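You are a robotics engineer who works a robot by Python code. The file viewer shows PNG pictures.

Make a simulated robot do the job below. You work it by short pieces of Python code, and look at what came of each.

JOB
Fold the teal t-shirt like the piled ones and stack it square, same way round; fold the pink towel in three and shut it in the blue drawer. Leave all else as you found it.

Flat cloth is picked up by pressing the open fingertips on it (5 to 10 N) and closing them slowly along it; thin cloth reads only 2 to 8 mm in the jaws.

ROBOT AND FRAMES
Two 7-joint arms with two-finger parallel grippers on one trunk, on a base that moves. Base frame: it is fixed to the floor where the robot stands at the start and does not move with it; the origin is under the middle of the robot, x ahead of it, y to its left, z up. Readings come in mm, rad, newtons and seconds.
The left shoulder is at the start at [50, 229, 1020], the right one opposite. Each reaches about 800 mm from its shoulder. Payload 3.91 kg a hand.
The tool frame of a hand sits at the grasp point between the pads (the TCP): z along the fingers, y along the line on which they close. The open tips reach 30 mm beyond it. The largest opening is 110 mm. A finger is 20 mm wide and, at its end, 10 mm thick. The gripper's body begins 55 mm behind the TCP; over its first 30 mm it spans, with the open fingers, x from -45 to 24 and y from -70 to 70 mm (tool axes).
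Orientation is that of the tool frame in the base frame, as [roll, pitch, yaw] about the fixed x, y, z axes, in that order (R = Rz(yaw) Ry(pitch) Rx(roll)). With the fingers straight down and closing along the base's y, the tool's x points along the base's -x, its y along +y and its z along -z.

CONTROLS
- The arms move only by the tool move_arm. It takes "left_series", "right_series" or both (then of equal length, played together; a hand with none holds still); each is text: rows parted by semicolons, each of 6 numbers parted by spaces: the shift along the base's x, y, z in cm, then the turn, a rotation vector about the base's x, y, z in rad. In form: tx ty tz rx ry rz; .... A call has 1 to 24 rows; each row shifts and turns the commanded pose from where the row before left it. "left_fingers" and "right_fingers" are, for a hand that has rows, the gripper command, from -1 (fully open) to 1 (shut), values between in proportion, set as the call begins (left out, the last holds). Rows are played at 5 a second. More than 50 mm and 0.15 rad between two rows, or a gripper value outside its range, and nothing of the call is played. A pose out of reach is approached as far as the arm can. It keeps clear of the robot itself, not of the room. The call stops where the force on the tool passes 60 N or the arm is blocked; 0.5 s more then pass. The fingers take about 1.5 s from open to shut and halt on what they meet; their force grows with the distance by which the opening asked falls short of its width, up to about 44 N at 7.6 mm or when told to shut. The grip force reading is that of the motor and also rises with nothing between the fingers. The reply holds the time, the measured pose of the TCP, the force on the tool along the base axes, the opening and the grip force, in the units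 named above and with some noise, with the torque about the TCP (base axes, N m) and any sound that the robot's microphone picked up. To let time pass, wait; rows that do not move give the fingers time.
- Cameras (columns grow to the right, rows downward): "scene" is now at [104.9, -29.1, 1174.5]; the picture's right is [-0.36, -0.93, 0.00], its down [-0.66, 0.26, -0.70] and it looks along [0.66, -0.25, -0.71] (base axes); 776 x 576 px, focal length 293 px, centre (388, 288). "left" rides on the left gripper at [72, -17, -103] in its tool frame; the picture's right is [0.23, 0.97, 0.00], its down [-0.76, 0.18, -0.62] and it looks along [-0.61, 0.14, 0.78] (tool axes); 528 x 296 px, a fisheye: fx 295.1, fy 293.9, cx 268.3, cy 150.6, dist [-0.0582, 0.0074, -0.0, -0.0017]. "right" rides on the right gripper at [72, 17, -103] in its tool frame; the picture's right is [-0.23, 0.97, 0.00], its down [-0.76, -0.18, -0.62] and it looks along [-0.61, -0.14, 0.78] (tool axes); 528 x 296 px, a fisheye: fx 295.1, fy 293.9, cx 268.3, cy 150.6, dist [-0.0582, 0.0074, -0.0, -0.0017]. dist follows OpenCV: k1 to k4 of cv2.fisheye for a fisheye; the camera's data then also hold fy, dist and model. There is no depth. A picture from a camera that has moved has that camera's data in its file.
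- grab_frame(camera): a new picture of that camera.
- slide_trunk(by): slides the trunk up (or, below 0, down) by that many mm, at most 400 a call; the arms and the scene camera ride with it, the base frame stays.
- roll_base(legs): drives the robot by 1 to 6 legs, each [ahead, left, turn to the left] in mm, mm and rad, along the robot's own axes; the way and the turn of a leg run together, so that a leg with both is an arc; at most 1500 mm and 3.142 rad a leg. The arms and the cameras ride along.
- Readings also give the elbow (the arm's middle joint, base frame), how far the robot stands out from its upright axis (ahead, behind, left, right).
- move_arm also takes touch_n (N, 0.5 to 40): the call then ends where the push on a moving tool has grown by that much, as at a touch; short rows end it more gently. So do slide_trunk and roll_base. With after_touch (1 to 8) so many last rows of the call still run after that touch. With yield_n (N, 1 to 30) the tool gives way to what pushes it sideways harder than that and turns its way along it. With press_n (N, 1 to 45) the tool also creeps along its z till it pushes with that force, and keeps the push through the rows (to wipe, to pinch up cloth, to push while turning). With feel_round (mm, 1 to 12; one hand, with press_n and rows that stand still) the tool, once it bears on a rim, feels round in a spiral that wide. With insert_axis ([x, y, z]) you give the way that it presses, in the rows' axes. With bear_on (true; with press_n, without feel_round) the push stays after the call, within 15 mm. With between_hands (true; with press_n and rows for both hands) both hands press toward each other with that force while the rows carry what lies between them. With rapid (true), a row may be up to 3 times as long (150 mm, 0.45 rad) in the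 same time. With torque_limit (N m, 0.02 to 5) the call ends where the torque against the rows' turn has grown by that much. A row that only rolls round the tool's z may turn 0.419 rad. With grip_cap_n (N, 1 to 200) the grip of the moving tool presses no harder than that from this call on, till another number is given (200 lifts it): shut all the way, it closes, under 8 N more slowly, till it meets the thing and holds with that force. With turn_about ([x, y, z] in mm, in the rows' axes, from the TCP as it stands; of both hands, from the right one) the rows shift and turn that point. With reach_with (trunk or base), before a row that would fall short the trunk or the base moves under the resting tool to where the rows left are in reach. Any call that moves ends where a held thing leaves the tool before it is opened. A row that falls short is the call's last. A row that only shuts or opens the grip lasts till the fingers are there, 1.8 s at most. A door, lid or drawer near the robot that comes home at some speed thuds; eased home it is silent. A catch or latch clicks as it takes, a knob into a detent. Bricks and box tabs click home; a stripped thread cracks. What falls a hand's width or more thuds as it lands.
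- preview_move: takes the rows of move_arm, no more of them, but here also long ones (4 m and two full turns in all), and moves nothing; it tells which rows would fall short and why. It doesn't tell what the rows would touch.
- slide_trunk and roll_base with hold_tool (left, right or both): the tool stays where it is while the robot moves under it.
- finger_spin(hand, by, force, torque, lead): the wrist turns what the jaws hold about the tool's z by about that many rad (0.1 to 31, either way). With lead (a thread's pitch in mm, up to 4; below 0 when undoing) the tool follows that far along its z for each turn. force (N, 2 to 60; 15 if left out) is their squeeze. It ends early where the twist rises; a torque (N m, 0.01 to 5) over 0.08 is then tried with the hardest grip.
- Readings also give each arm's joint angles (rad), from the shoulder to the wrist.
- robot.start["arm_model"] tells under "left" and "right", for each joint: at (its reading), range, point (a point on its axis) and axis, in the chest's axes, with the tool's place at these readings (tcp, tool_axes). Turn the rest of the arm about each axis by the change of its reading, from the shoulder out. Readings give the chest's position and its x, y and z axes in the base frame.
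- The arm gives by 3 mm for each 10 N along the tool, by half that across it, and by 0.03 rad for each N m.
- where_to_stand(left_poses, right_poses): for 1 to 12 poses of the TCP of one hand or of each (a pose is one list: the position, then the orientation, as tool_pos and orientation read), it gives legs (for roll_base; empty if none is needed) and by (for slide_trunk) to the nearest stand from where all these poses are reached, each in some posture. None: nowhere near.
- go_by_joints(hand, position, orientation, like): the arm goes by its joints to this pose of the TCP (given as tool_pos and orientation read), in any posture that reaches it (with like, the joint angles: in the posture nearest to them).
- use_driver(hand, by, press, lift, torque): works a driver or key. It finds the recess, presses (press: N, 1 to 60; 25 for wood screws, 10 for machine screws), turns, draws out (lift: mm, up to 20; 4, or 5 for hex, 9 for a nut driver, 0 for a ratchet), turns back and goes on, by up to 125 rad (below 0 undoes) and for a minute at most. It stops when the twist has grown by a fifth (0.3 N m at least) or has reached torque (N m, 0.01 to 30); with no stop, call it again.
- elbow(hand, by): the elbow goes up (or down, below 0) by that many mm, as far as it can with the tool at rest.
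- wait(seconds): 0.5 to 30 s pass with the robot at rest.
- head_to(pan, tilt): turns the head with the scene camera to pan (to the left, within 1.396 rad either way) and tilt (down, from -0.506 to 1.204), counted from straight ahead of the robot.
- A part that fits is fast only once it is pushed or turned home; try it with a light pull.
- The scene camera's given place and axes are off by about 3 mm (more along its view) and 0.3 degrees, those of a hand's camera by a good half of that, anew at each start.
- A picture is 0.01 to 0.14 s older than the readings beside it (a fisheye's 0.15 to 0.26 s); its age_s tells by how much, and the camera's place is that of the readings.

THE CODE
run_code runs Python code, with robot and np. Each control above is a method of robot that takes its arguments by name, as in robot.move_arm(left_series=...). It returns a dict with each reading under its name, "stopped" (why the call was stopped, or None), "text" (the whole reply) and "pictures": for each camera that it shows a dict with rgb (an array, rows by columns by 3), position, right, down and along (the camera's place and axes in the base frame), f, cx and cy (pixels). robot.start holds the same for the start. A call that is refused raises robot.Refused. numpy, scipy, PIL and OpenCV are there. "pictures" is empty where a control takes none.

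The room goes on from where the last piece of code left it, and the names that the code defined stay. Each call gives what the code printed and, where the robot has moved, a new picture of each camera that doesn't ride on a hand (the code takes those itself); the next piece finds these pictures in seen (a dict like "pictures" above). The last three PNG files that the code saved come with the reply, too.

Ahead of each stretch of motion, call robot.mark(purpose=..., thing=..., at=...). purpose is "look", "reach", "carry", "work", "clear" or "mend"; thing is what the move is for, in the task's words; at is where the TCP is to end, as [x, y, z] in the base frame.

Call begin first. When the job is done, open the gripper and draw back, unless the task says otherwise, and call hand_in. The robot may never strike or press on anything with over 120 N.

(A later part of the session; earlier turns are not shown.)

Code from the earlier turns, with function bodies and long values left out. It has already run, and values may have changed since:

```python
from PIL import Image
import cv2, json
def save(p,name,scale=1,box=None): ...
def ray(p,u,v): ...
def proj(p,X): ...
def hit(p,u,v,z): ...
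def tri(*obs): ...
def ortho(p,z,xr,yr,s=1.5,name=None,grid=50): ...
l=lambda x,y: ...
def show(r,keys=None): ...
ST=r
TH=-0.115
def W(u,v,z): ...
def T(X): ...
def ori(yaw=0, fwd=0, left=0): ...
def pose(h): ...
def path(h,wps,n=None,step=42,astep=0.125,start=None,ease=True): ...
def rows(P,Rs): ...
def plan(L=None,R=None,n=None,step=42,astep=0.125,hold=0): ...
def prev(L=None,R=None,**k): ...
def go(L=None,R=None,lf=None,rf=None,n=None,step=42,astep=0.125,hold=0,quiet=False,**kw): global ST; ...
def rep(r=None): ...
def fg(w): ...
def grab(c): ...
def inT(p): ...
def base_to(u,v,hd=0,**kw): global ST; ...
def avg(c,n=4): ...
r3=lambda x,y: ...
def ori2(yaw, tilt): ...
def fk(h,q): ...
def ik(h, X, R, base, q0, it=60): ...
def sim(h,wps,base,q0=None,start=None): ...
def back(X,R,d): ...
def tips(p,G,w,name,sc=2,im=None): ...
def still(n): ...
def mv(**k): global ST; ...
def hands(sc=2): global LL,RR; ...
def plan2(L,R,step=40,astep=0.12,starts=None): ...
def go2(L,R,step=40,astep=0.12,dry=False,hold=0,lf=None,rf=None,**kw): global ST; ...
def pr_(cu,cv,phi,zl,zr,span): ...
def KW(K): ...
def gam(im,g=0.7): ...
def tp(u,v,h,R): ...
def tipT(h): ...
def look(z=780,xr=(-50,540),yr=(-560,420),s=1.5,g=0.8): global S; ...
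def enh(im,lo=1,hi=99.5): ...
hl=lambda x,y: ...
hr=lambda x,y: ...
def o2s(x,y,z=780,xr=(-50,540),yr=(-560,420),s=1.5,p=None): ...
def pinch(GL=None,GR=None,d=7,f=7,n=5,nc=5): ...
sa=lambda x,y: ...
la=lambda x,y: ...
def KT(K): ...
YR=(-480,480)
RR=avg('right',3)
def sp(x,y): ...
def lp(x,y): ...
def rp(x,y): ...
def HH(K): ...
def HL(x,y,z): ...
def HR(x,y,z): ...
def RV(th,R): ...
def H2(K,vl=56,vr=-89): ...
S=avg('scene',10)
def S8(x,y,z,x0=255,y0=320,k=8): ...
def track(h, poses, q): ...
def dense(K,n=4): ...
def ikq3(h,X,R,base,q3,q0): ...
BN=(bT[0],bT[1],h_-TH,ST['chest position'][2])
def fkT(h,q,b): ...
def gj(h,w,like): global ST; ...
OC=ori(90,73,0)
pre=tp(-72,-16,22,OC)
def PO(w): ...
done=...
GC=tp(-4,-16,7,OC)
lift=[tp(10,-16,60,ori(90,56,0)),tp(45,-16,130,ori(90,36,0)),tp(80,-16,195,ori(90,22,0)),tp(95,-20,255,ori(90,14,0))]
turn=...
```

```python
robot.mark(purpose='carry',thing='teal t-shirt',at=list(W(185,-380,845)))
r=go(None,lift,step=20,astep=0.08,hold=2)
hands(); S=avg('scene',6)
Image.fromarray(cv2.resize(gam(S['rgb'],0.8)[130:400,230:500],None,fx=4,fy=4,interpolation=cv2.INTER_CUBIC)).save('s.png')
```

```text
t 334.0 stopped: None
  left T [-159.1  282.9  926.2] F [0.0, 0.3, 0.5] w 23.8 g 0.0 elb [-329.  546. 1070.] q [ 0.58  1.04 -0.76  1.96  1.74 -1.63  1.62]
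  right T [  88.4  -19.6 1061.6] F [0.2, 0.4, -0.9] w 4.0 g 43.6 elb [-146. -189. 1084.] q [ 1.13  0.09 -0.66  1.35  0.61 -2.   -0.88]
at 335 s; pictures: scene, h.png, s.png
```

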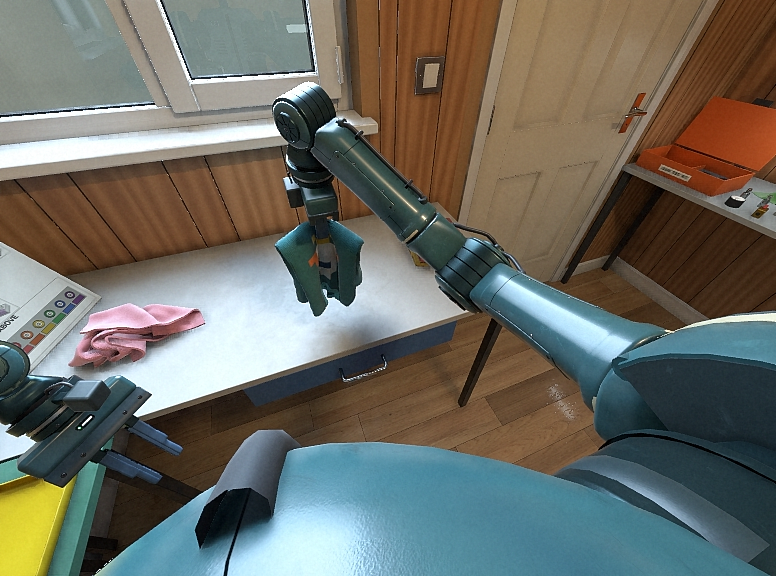

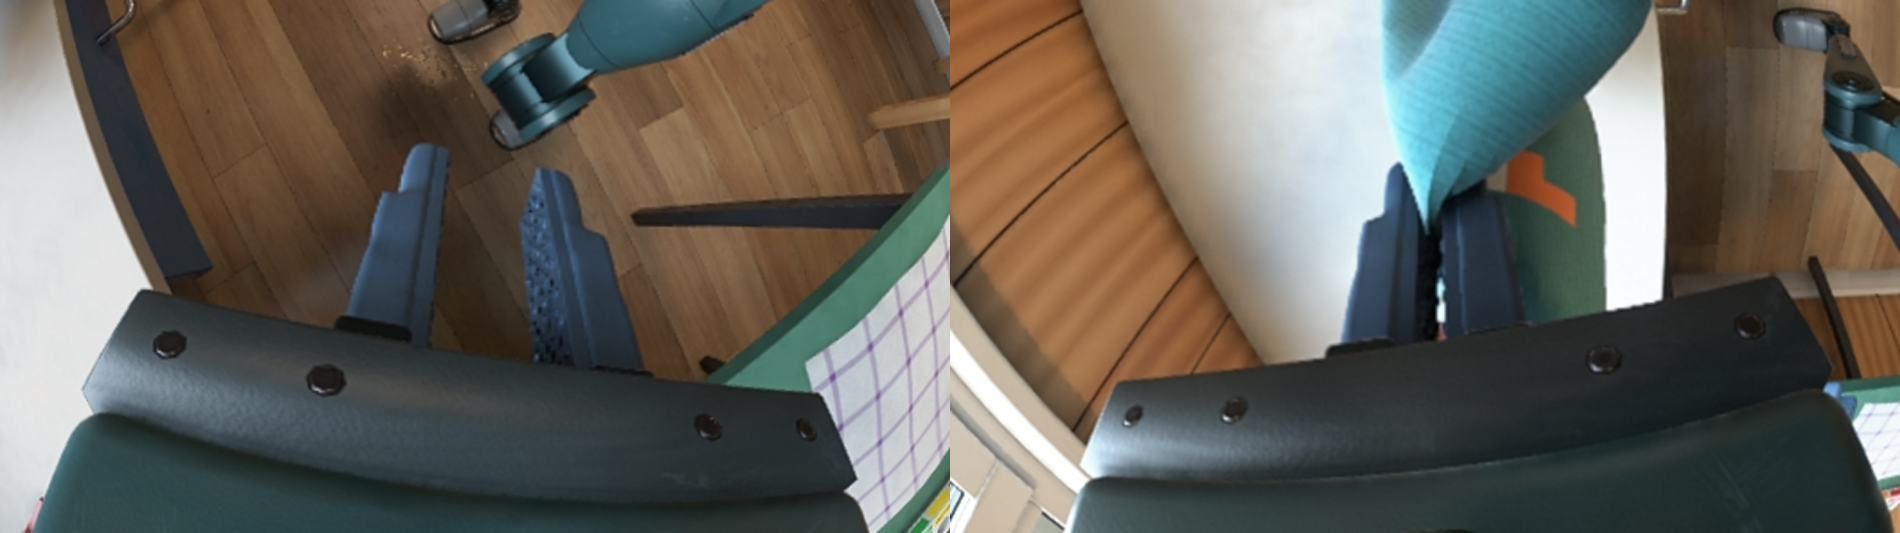

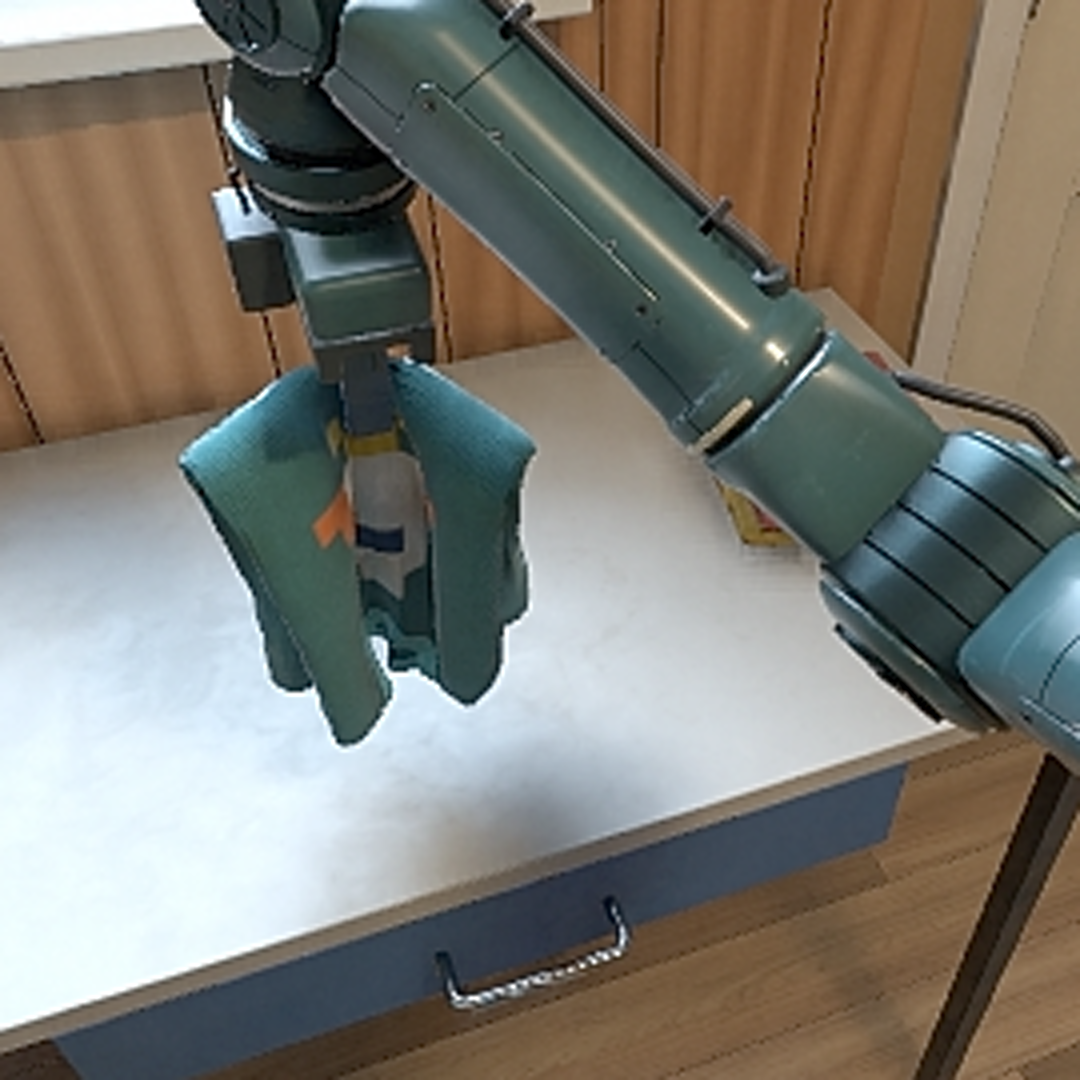

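```python
turn=[tp(98,-52,266,ori(45,13,0)),tp(100,-88,270,ori(0,12,0)),tp(102,-124,272,ori(-45,13,0)),tp(105,-160,272,ori(-94,16,0))]
r=prev(None,turn)
if 'every row' in r['text']:
    r=go(None,turn,step=25,astep=0.125)
    base_to(-268,-150)
    x,y,h_=ST['robot x, y, heading']; bT=T([x,y,0]); BN=(bT[0],bT[1],h_-TH,ST['chest position'][2]); print(BN)
    print(tipT('right'))
    hands(); S=avg('scene',6)
    Image.fromarray(cv2.resize(gam(S['rgb'],0.8)[130:400,300:570],None,fx=4,fy=4,interpolation=cv2.INTER_CUBIC)).save('s.png')
```

```text
rows 26 every row is in reach
t 341.3 stopped: None
  left T [-159.1  282.8  926.2] F [0.1, 0.5, 0.4] w 23.8 g 0.1 elb [-329.  546. 1070.] q [ 0.58  1.04 -0.76  1.96  1.74 -1.63  1.62]
  right T [  96.9 -160.8 1079. ] F [0.3, 0.4, -0.8] w 4.0 g 43.7 elb [-171. -320. 1123.] q [ 1.23  0.54 -0.82  1.46  0.98 -1.85  2.28]
base [-268.6 -152.3    0. ] -0.003 [620.0, 300.0, 560.0, 450.0]
t 344.2 stopped: None
  left T [ 58.4  76.5 926.2] F [0.1, 0.5, 0.6] w 23.8 g 0.1 elb [-111.  340. 1070.] q [ 0.58  1.04 -0.76  1.96  1.74 -1.63  1.62]
  right T [ 314.1 -366.6 1079.4] F [0.3, 0.6, -0.7] w 4.0 g 43.8 elb [  47. -526. 1123.] q [ 1.23  0.54 -0.82  1.46  0.98 -1.85  2.28]
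(np.float64(-268.5951612290951), np.float64(-152.32655502018164), -0.002999999999999989, 1201.8)
[ 322.21424999 -366.59286745  272.54721984]
at 350 s; pictures: scene, h.png, s.png
```

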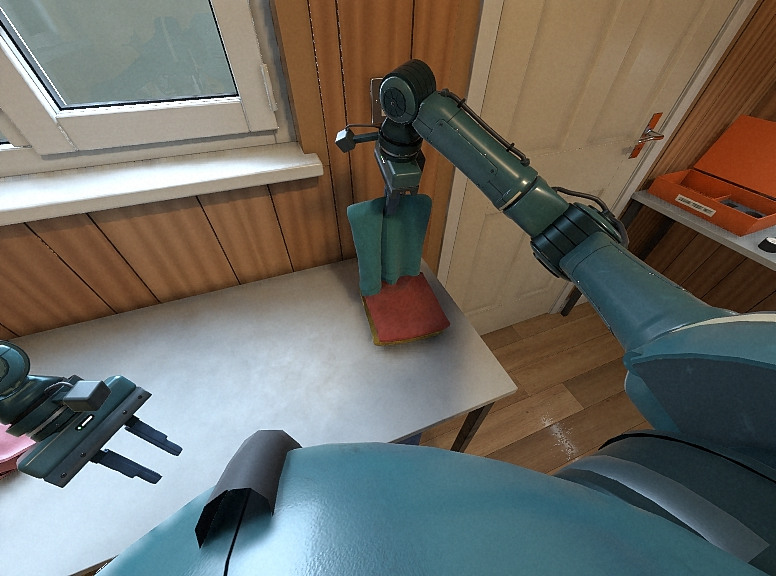

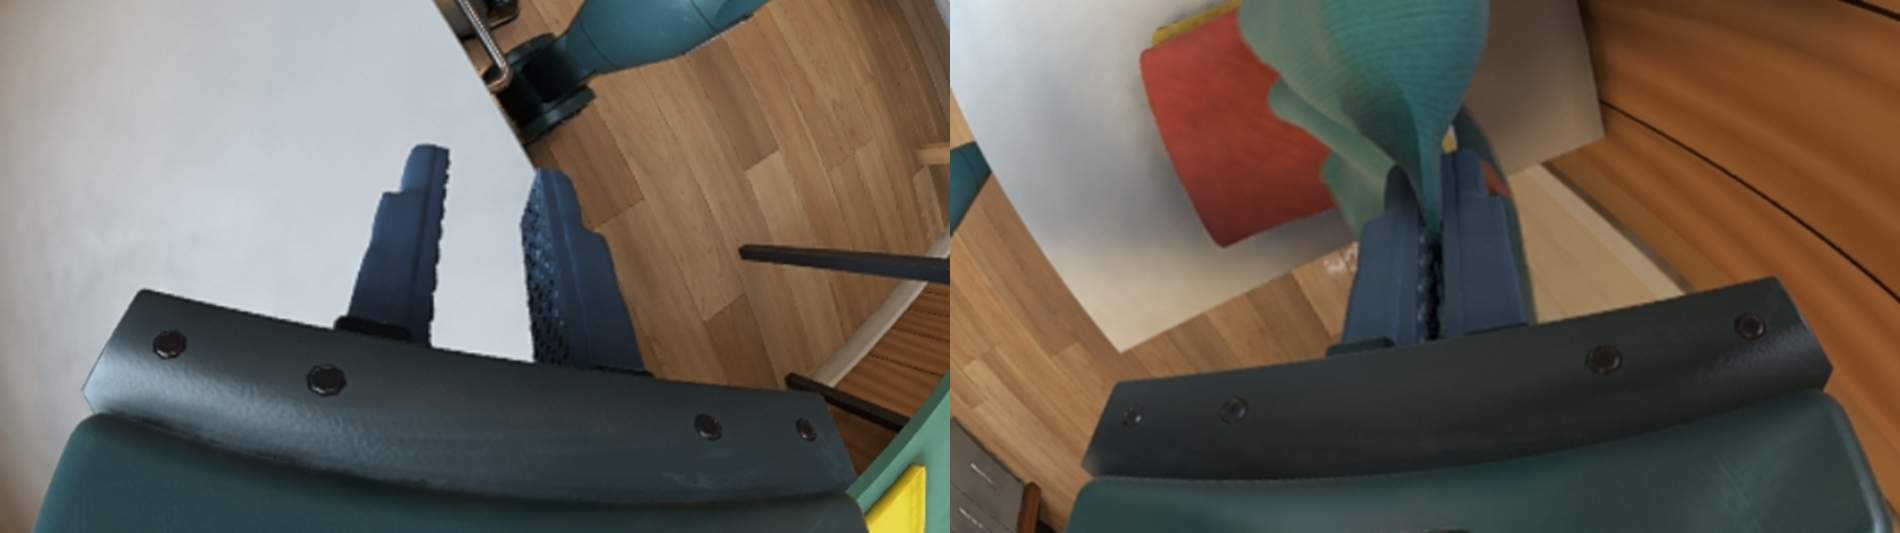

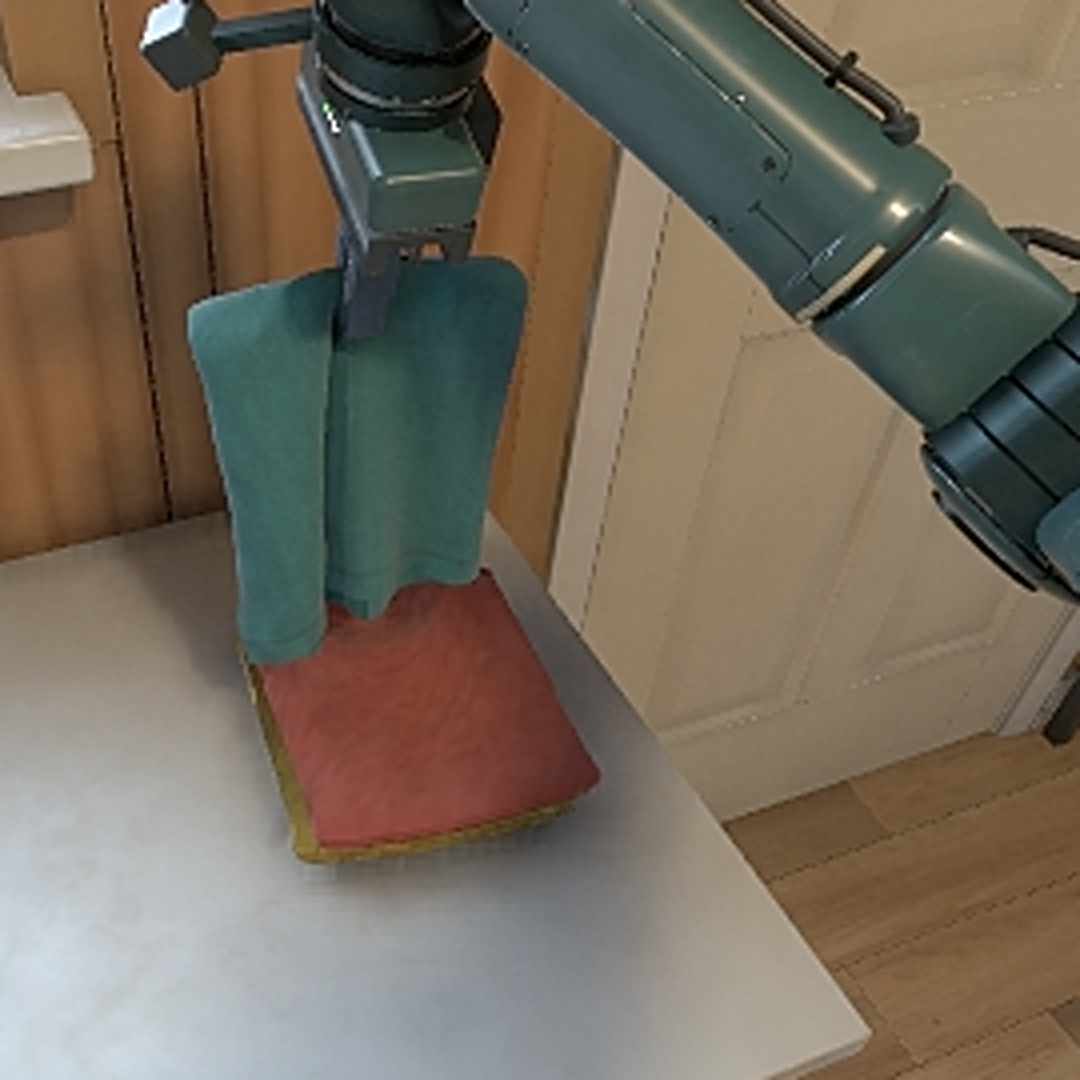

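```python
def s4(x,y): return (S,300+(x+.5)/4-.5,130+(y+.5)/4-.5)
for n,a,b in (('left pleat',(290,660),(1243,35)),('mid pleat',(370,617),(1269,97)),('right',(470,580),(1325,185))):
    X,e=tri(s4(*a),(RR,*hr(*b))); print(n,T(X).round(),e)
for n,a,b in (('red NL',(318,845),(1141,50)),('red NR',(600,778),(1222,247))):
    X,e=tri(s4(*a),(RR,*hr(*b))); print(n,T(X).round(),e)
def PL(u,h,f,dv=0): return tp(u,-379-(u-175)*np.tan(np.radians(5))+dv,h,ori(-95,f*np.cos(np.radians(5)),-f*np.sin(np.radians(5))))
lay=[PL(385,262,18),PL(398,232,20),PL(372,205,24),PL(332,183,30),PL(288,162,38),PL(250,133,46),PL(222,95,54),PL(210,62,60),PL(208,47,62)]
r=prev(None,lay); q=sim('right',lay,BN)
```

```text
left pleat [ 273. -314.  878.] [5.5, 5.5]
mid pleat [ 273. -357.  895.] [0.5, 0.5]
right [ 281. -422.  895.] [0.2, 0.2]
red NL [ 195. -297.  812.] [1.3, 1.3]
red NR [ 178. -465.  815.] [1.8, 1.8]
rows 10 every row is in reach
right [ 376. -397. 1069.] err (0, 0) q [ 1.32  0.45 -0.87  1.11  0.9  -1.7   2.09] elb [  60. -504. 1142.] wr [ 318. -392. 1249.]
right [ 388. -398. 1038.] err (0.3, 0.0) q [ 1.27  0.45 -0.88  1.09  0.87 -1.6   2.08] elb [  58. -502. 1129.] wr [ 323. -392. 1217.]
right [ 360. -395. 1010.] err (0, 0) q [ 1.13  0.55 -0.88  1.34  0.83 -1.56  2.2 ] elb [  33. -531. 1098.] wr [ 283. -389. 1184.]
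right [ 318. -391.  987.] err (0, 0) q [ 0.98  0.68 -0.88  1.64  0.75 -1.5   2.35] elb [  -4. -564. 1072.] wr [ 223. -383. 1152.]
right [ 270. -387.  964.] err (0, 0) q [ 0.81  0.8  -0.9   1.92  0.57 -1.41  2.52] elb [ -47. -593. 1054.] wr [ 154. -377. 1114.]
right [ 229. -384.  932.] err (0, 0) q [ 0.63  0.88 -0.94  2.09  0.3  -1.3   2.7 ] elb [ -87. -611. 1040.] wr [  93. -372. 1064.]
right [ 199. -381.  891.] err (0, 0) q [ 0.44  0.91 -1.    2.13 -0.05 -1.19  2.88] elb [-123. -616. 1023.] wr [  46. -368. 1003.]
right [ 185. -380.  856.] err (0, 0) q [ 0.24  0.85 -0.93  2.06 -0.35 -1.08  2.95] elb [-158. -603.  993.] wr [  21. -366.  951.]
right [ 182. -380.  840.] err (0, 0) q [ 0.14  0.79 -0.86  2.01 -0.46 -1.01  2.95] elb [-176. -592.  978.] wr [  15. -365.  929.]
at 353 s; pictures: scene
```

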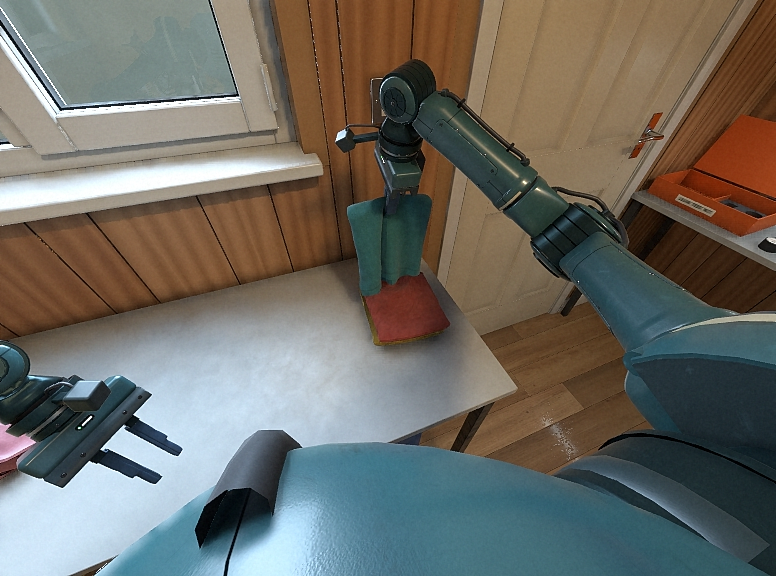

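```python
lay1=[PL(395,260,18),PL(420,228,20),PL(416,197,21),PL(375,192,25),PL(332,185,31),PL(295,168,37)]
r=prev(None,lay1)
if 'every row' in r['text']:
    r=go(None,lay1,step=16,hold=1)
    hands(); S=avg('scene',6)
    Image.fromarray(cv2.resize(gam(S['rgb'],0.8)[170:380,310:520],None,fx=5,fy=5,interpolation=cv2.INTER_CUBIC)).save('s.png')
```

```text
rows 7 every row is in reach
t 358.3 stopped: None
  left T [ 59.1  76.1 926.5] F [-0.1, 0.6, 0.5] w 23.8 g 0.0 elb [-111.  340. 1070.] q [ 0.58  1.04 -0.76  1.96  1.74 -1.63  1.62]
  right T [ 277.9 -388.9  969.4] F [1.0, 1.4, -0.8] w 4.0 g 43.8 elb [ -39. -591. 1058.] q [ 0.83  0.8  -0.89  1.9   0.61 -1.42  2.5 ]
at 359 s; pictures: scene, h.png, s.png
```

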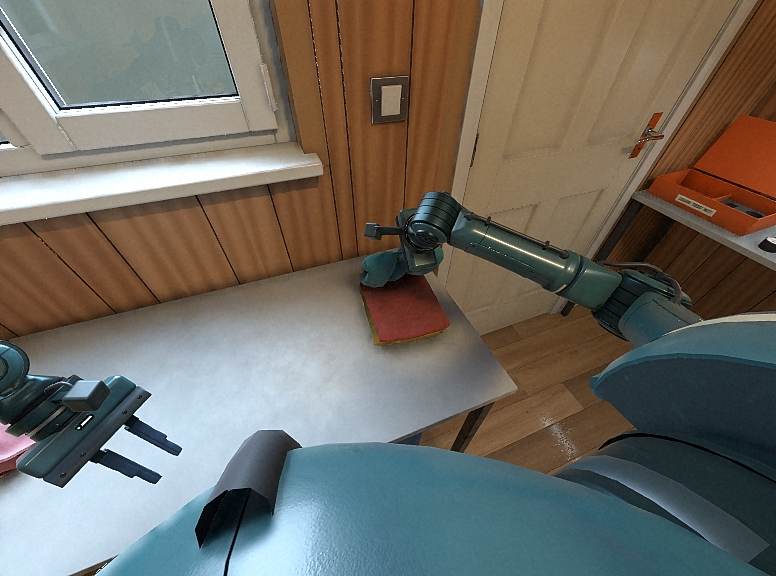

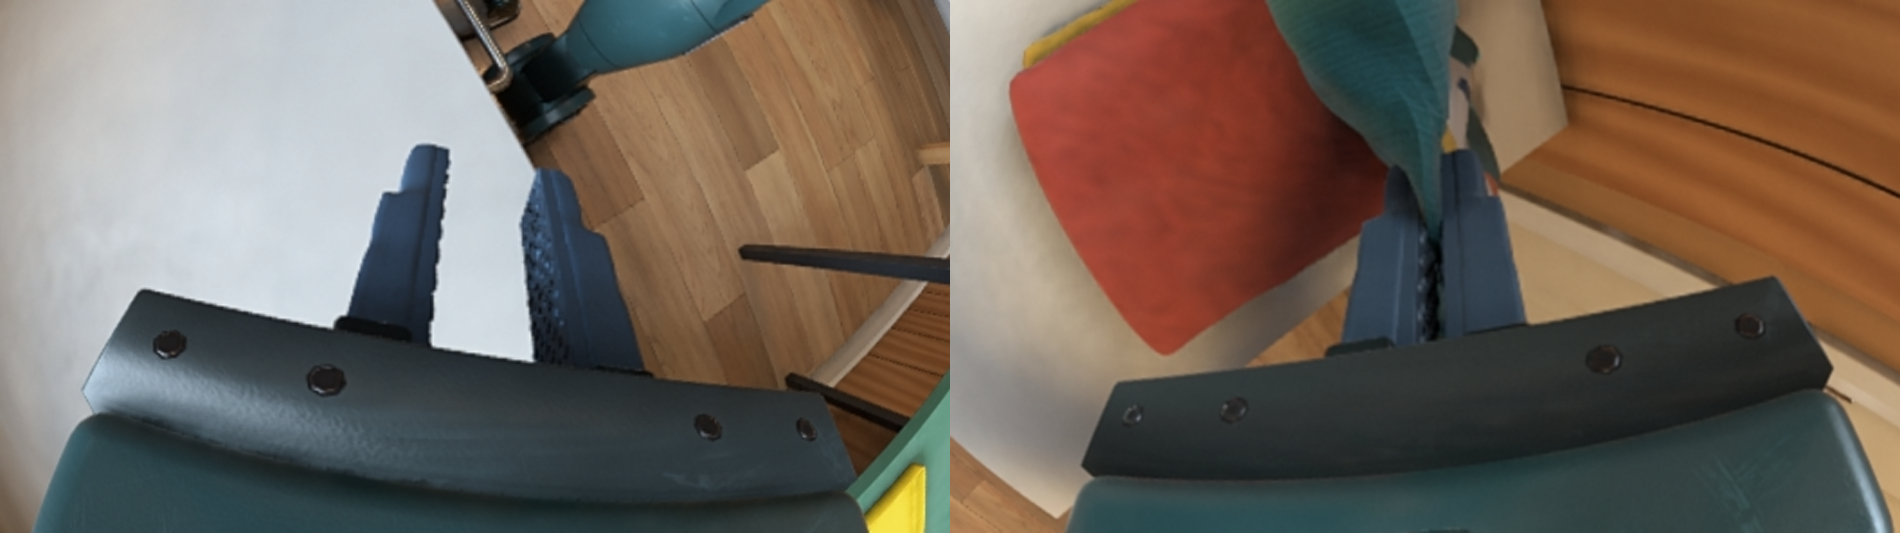

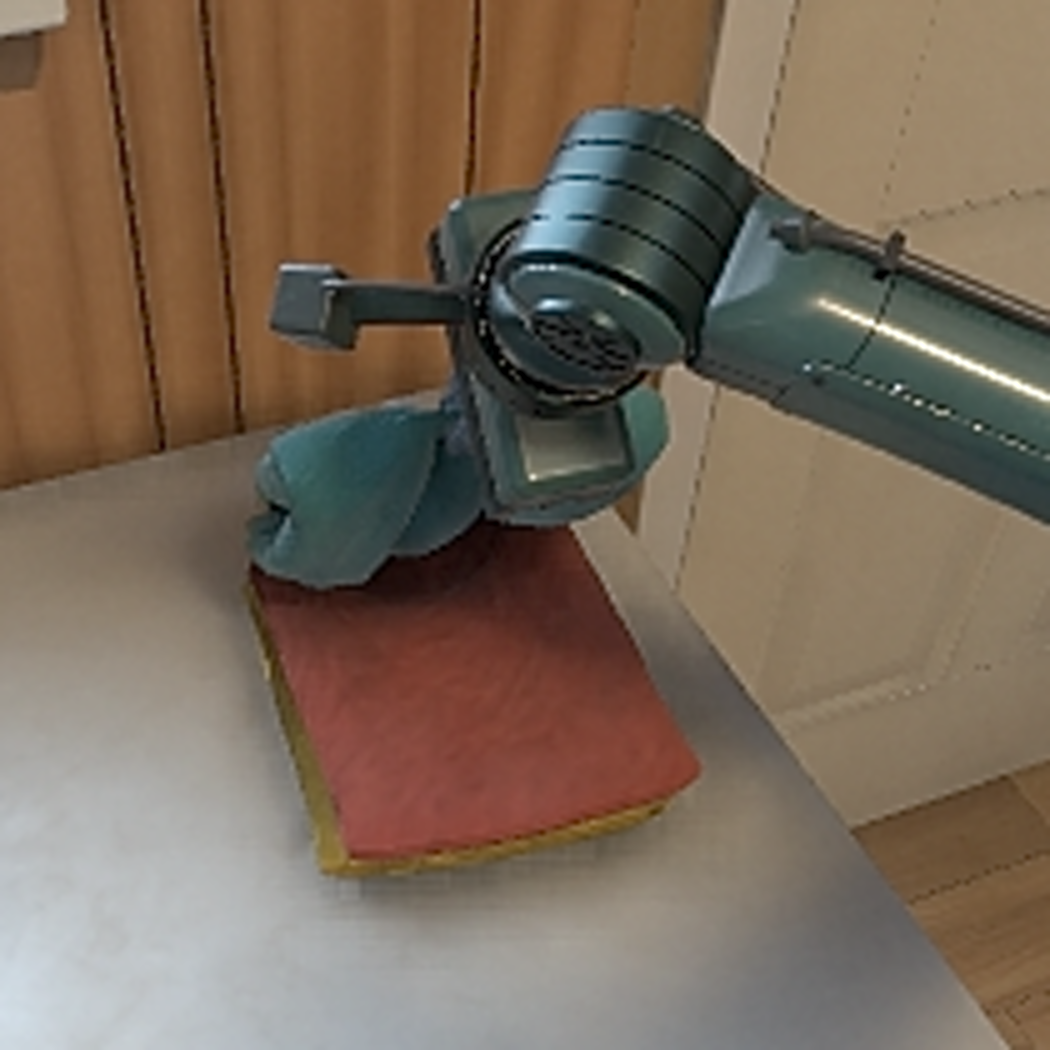

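```python
lay2=[PL(254,136,46),PL(226,98,54),PL(212,68,60),PL(209,54,61)]
r=prev(None,lay2)
if 'every row' in r['text']:
    r=go(None,lay2,step=16,hold=2)
    hands(); S=avg('scene',6)
    Image.fromarray(cv2.resize(gam(S['rgb'],0.8)[220:400,330:510],None,fx=6,fy=6,interpolation=cv2.INTER_CUBIC)).save('s.png')
```

```text
rows 4 every row is in reach
t 362.2 stopped: None
  left T [ 59.1  76.2 926.3] F [-0.1, 0.5, 0.6] w 23.8 g 0.0 elb [-111.  340. 1070.] q [ 0.58  1.04 -0.76  1.96  1.74 -1.63  1.62]
  right T [ 183.8 -379.3  847.1] F [1.9, 2.0, -0.4] w 4.0 g 44.6 elb [-198. -573.  960.] q [ 0.01  0.72 -0.67  2.05 -0.42 -0.98  2.78]
at 364 s; pictures: scene, h.png, s.png
```

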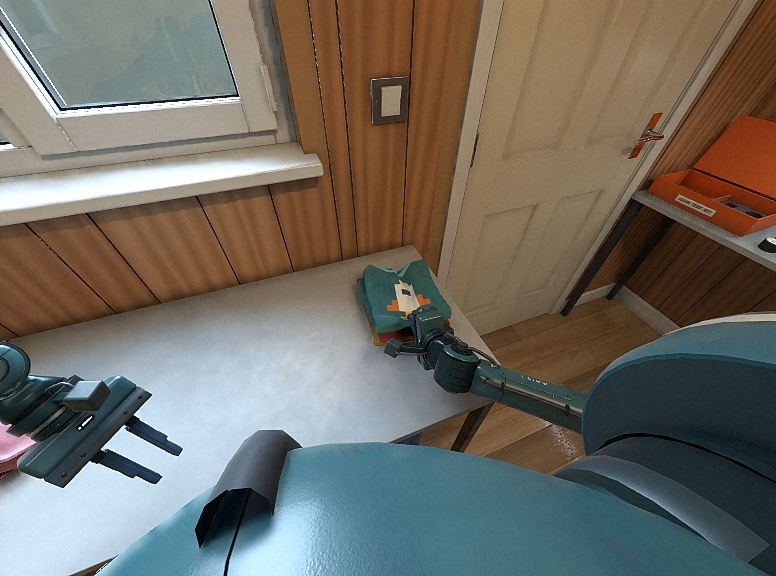

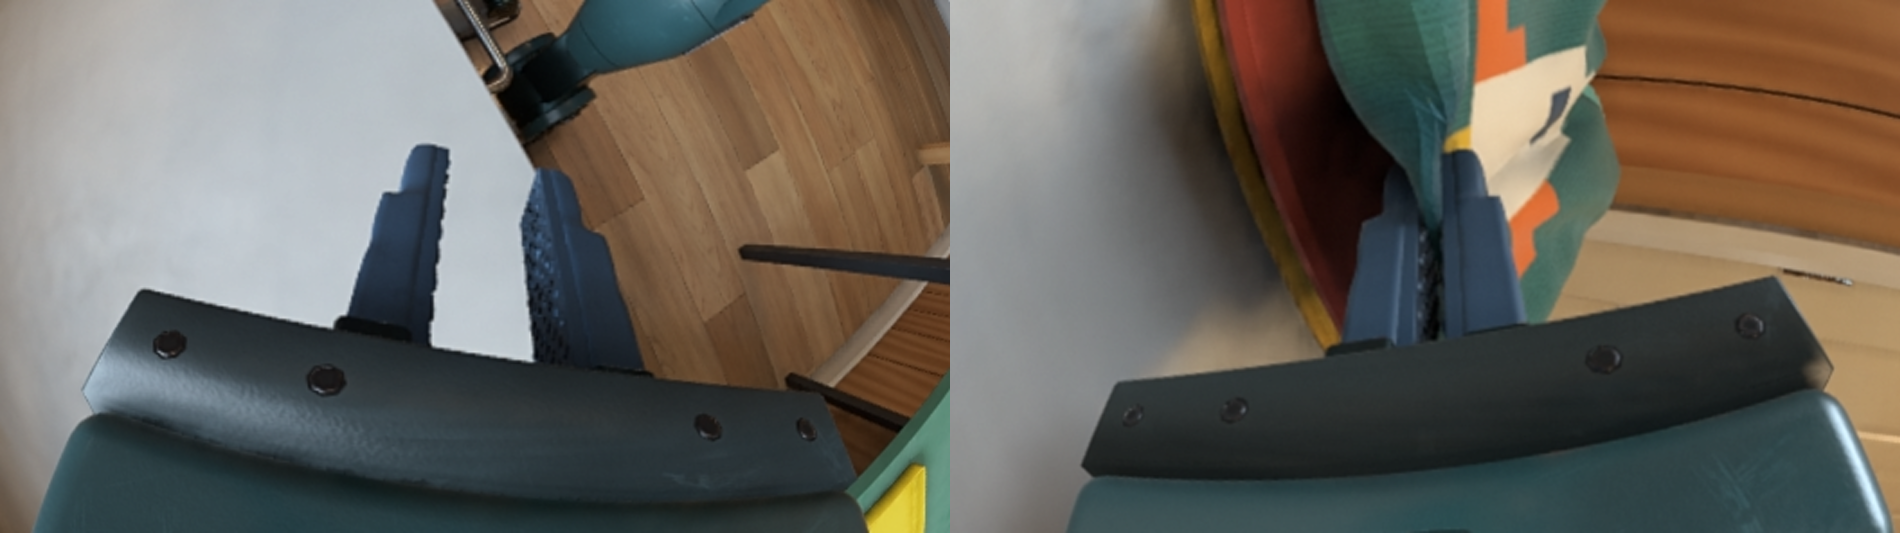

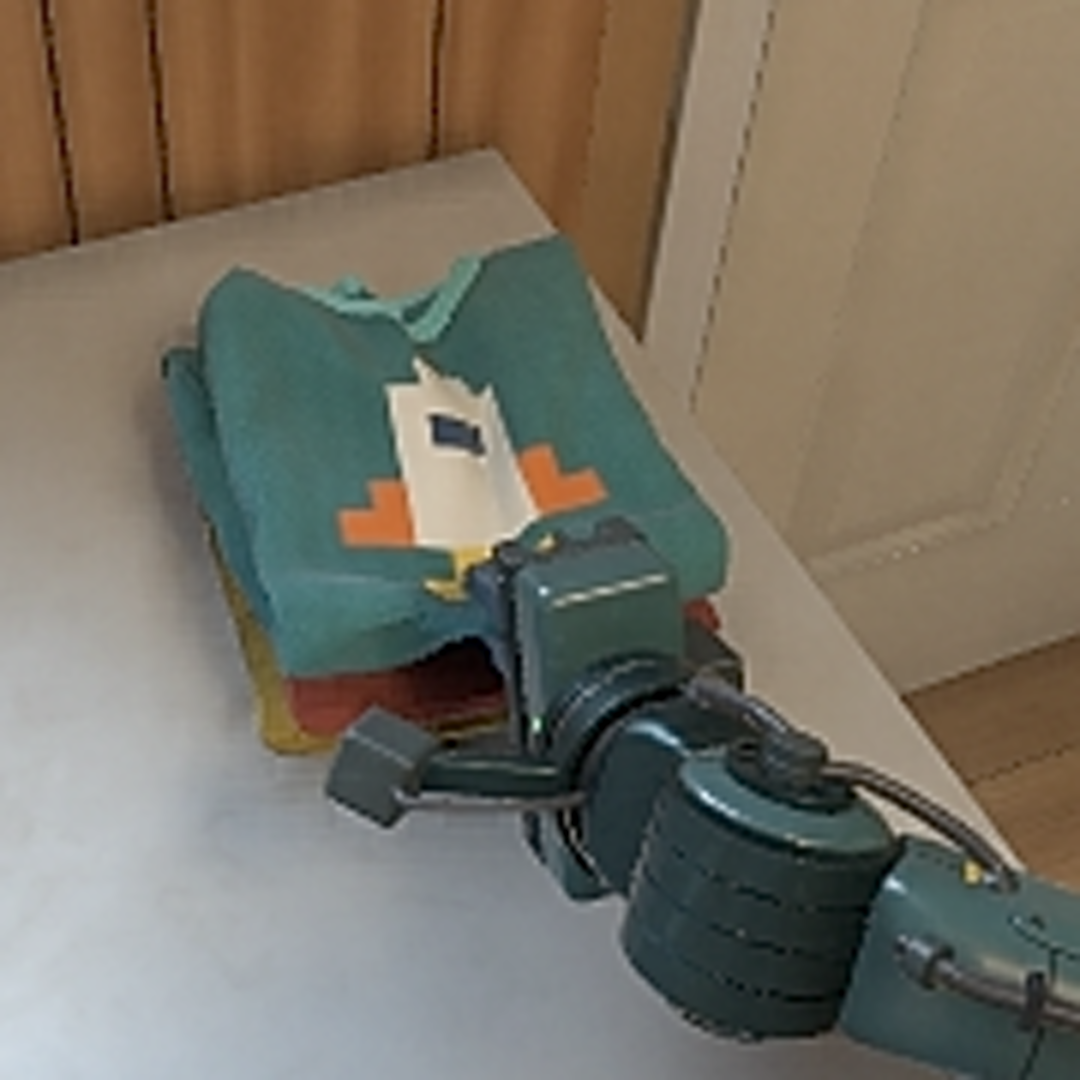

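```python
RED=np.array([(195,-295),(390,-308),(400,-347),(380,-399),(392,-443),(368,-485),(178,-466),(175,-381)])
def pileview(zs=(820,845),name='o.png'):
    ims=[]
    for z in zs:
        q=dict(inT(S)); q['rgb']=gam(S['rgb'],0.75); ortho(q,z,(130,450),(-530,-240),3,'t.png',50)
        im=np.array(Image.open('t.png').convert('RGB')).copy()
        P=np.c_[(-240-RED[:,1])*3,(450-RED[:,0])*3].astype(np.int32); cv2.polylines(im,[P],True,(255,60,60),1); ims.append(im)
    Image.fromarray(np.hstack(ims)).save(name)
pileview()
```

```text
at 364 s; pictures: t.png, o.png
```

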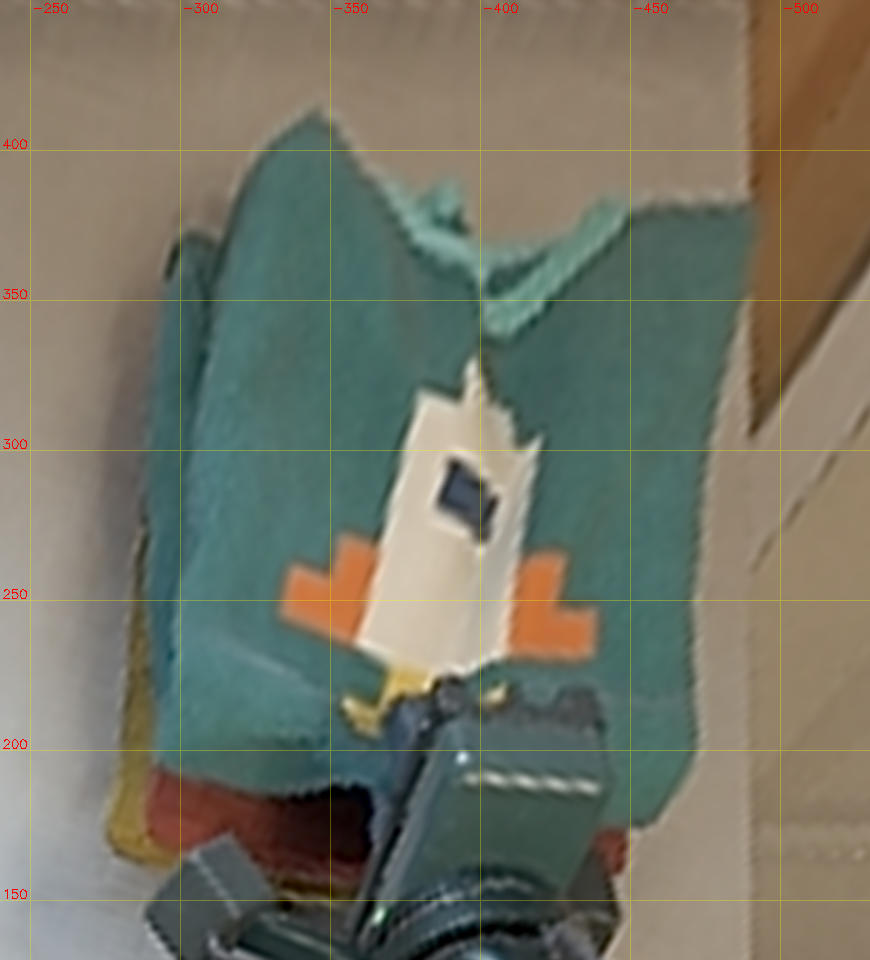

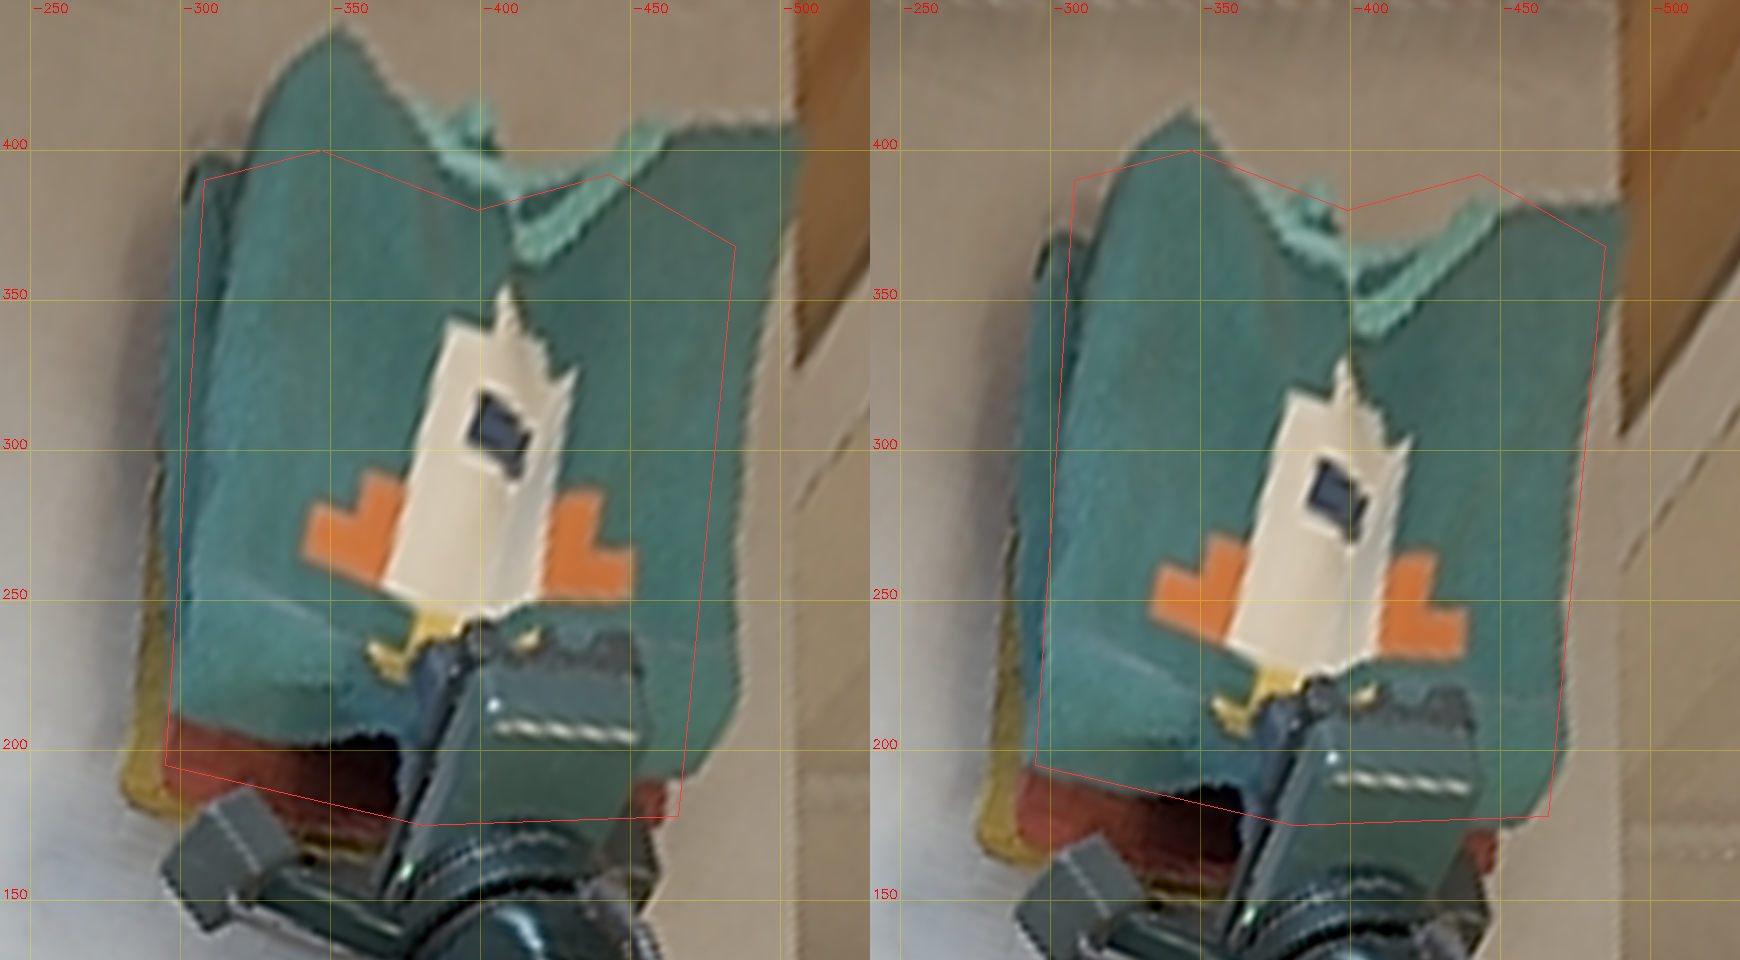

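```python
r=go(None,[PL(203,55,61)],step=6,quiet=True)
robot.mark(purpose='clear',thing='teal t-shirt',at=list(W(120,-372,900)))
r=go(None,[PL(203,59,61)],rf=fg(32),step=3,hold=2,quiet=True)
r=go(None,[PL(180,58,61),PL(150,60,61),PL(135,100,52)],step=14)
hands(); S=avg('scene',6); pileview((825,845))
Image.fromarray(cv2.resize(gam(S['rgb'],0.8)[220:400,330:510],None,fx=6,fy=6,interpolation=cv2.INTER_CUBIC)).save('s.png')
Image.open('h.png').save('h.png'); Image.open('o.png').save('o.png')
```

```text
t 368.2 stopped: None
  left T [ 59.2  76.1 926.3] F [0.0, 0.3, 0.6] w 23.8 g 0.1 elb [-111.  340. 1070.] q [ 0.58  1.04 -0.76  1.96  1.74 -1.63  1.62]
  right T [ 110.8 -372.8  895.3] F [1.1, 2.0, -0.8] w 32.0 g 0.0 elb [-256. -557.  950.] q [-0.23  0.64 -0.44  2.4  -0.21 -1.23  2.44]
at 368 s; pictures: scene, s.png, h.png, o.png
```

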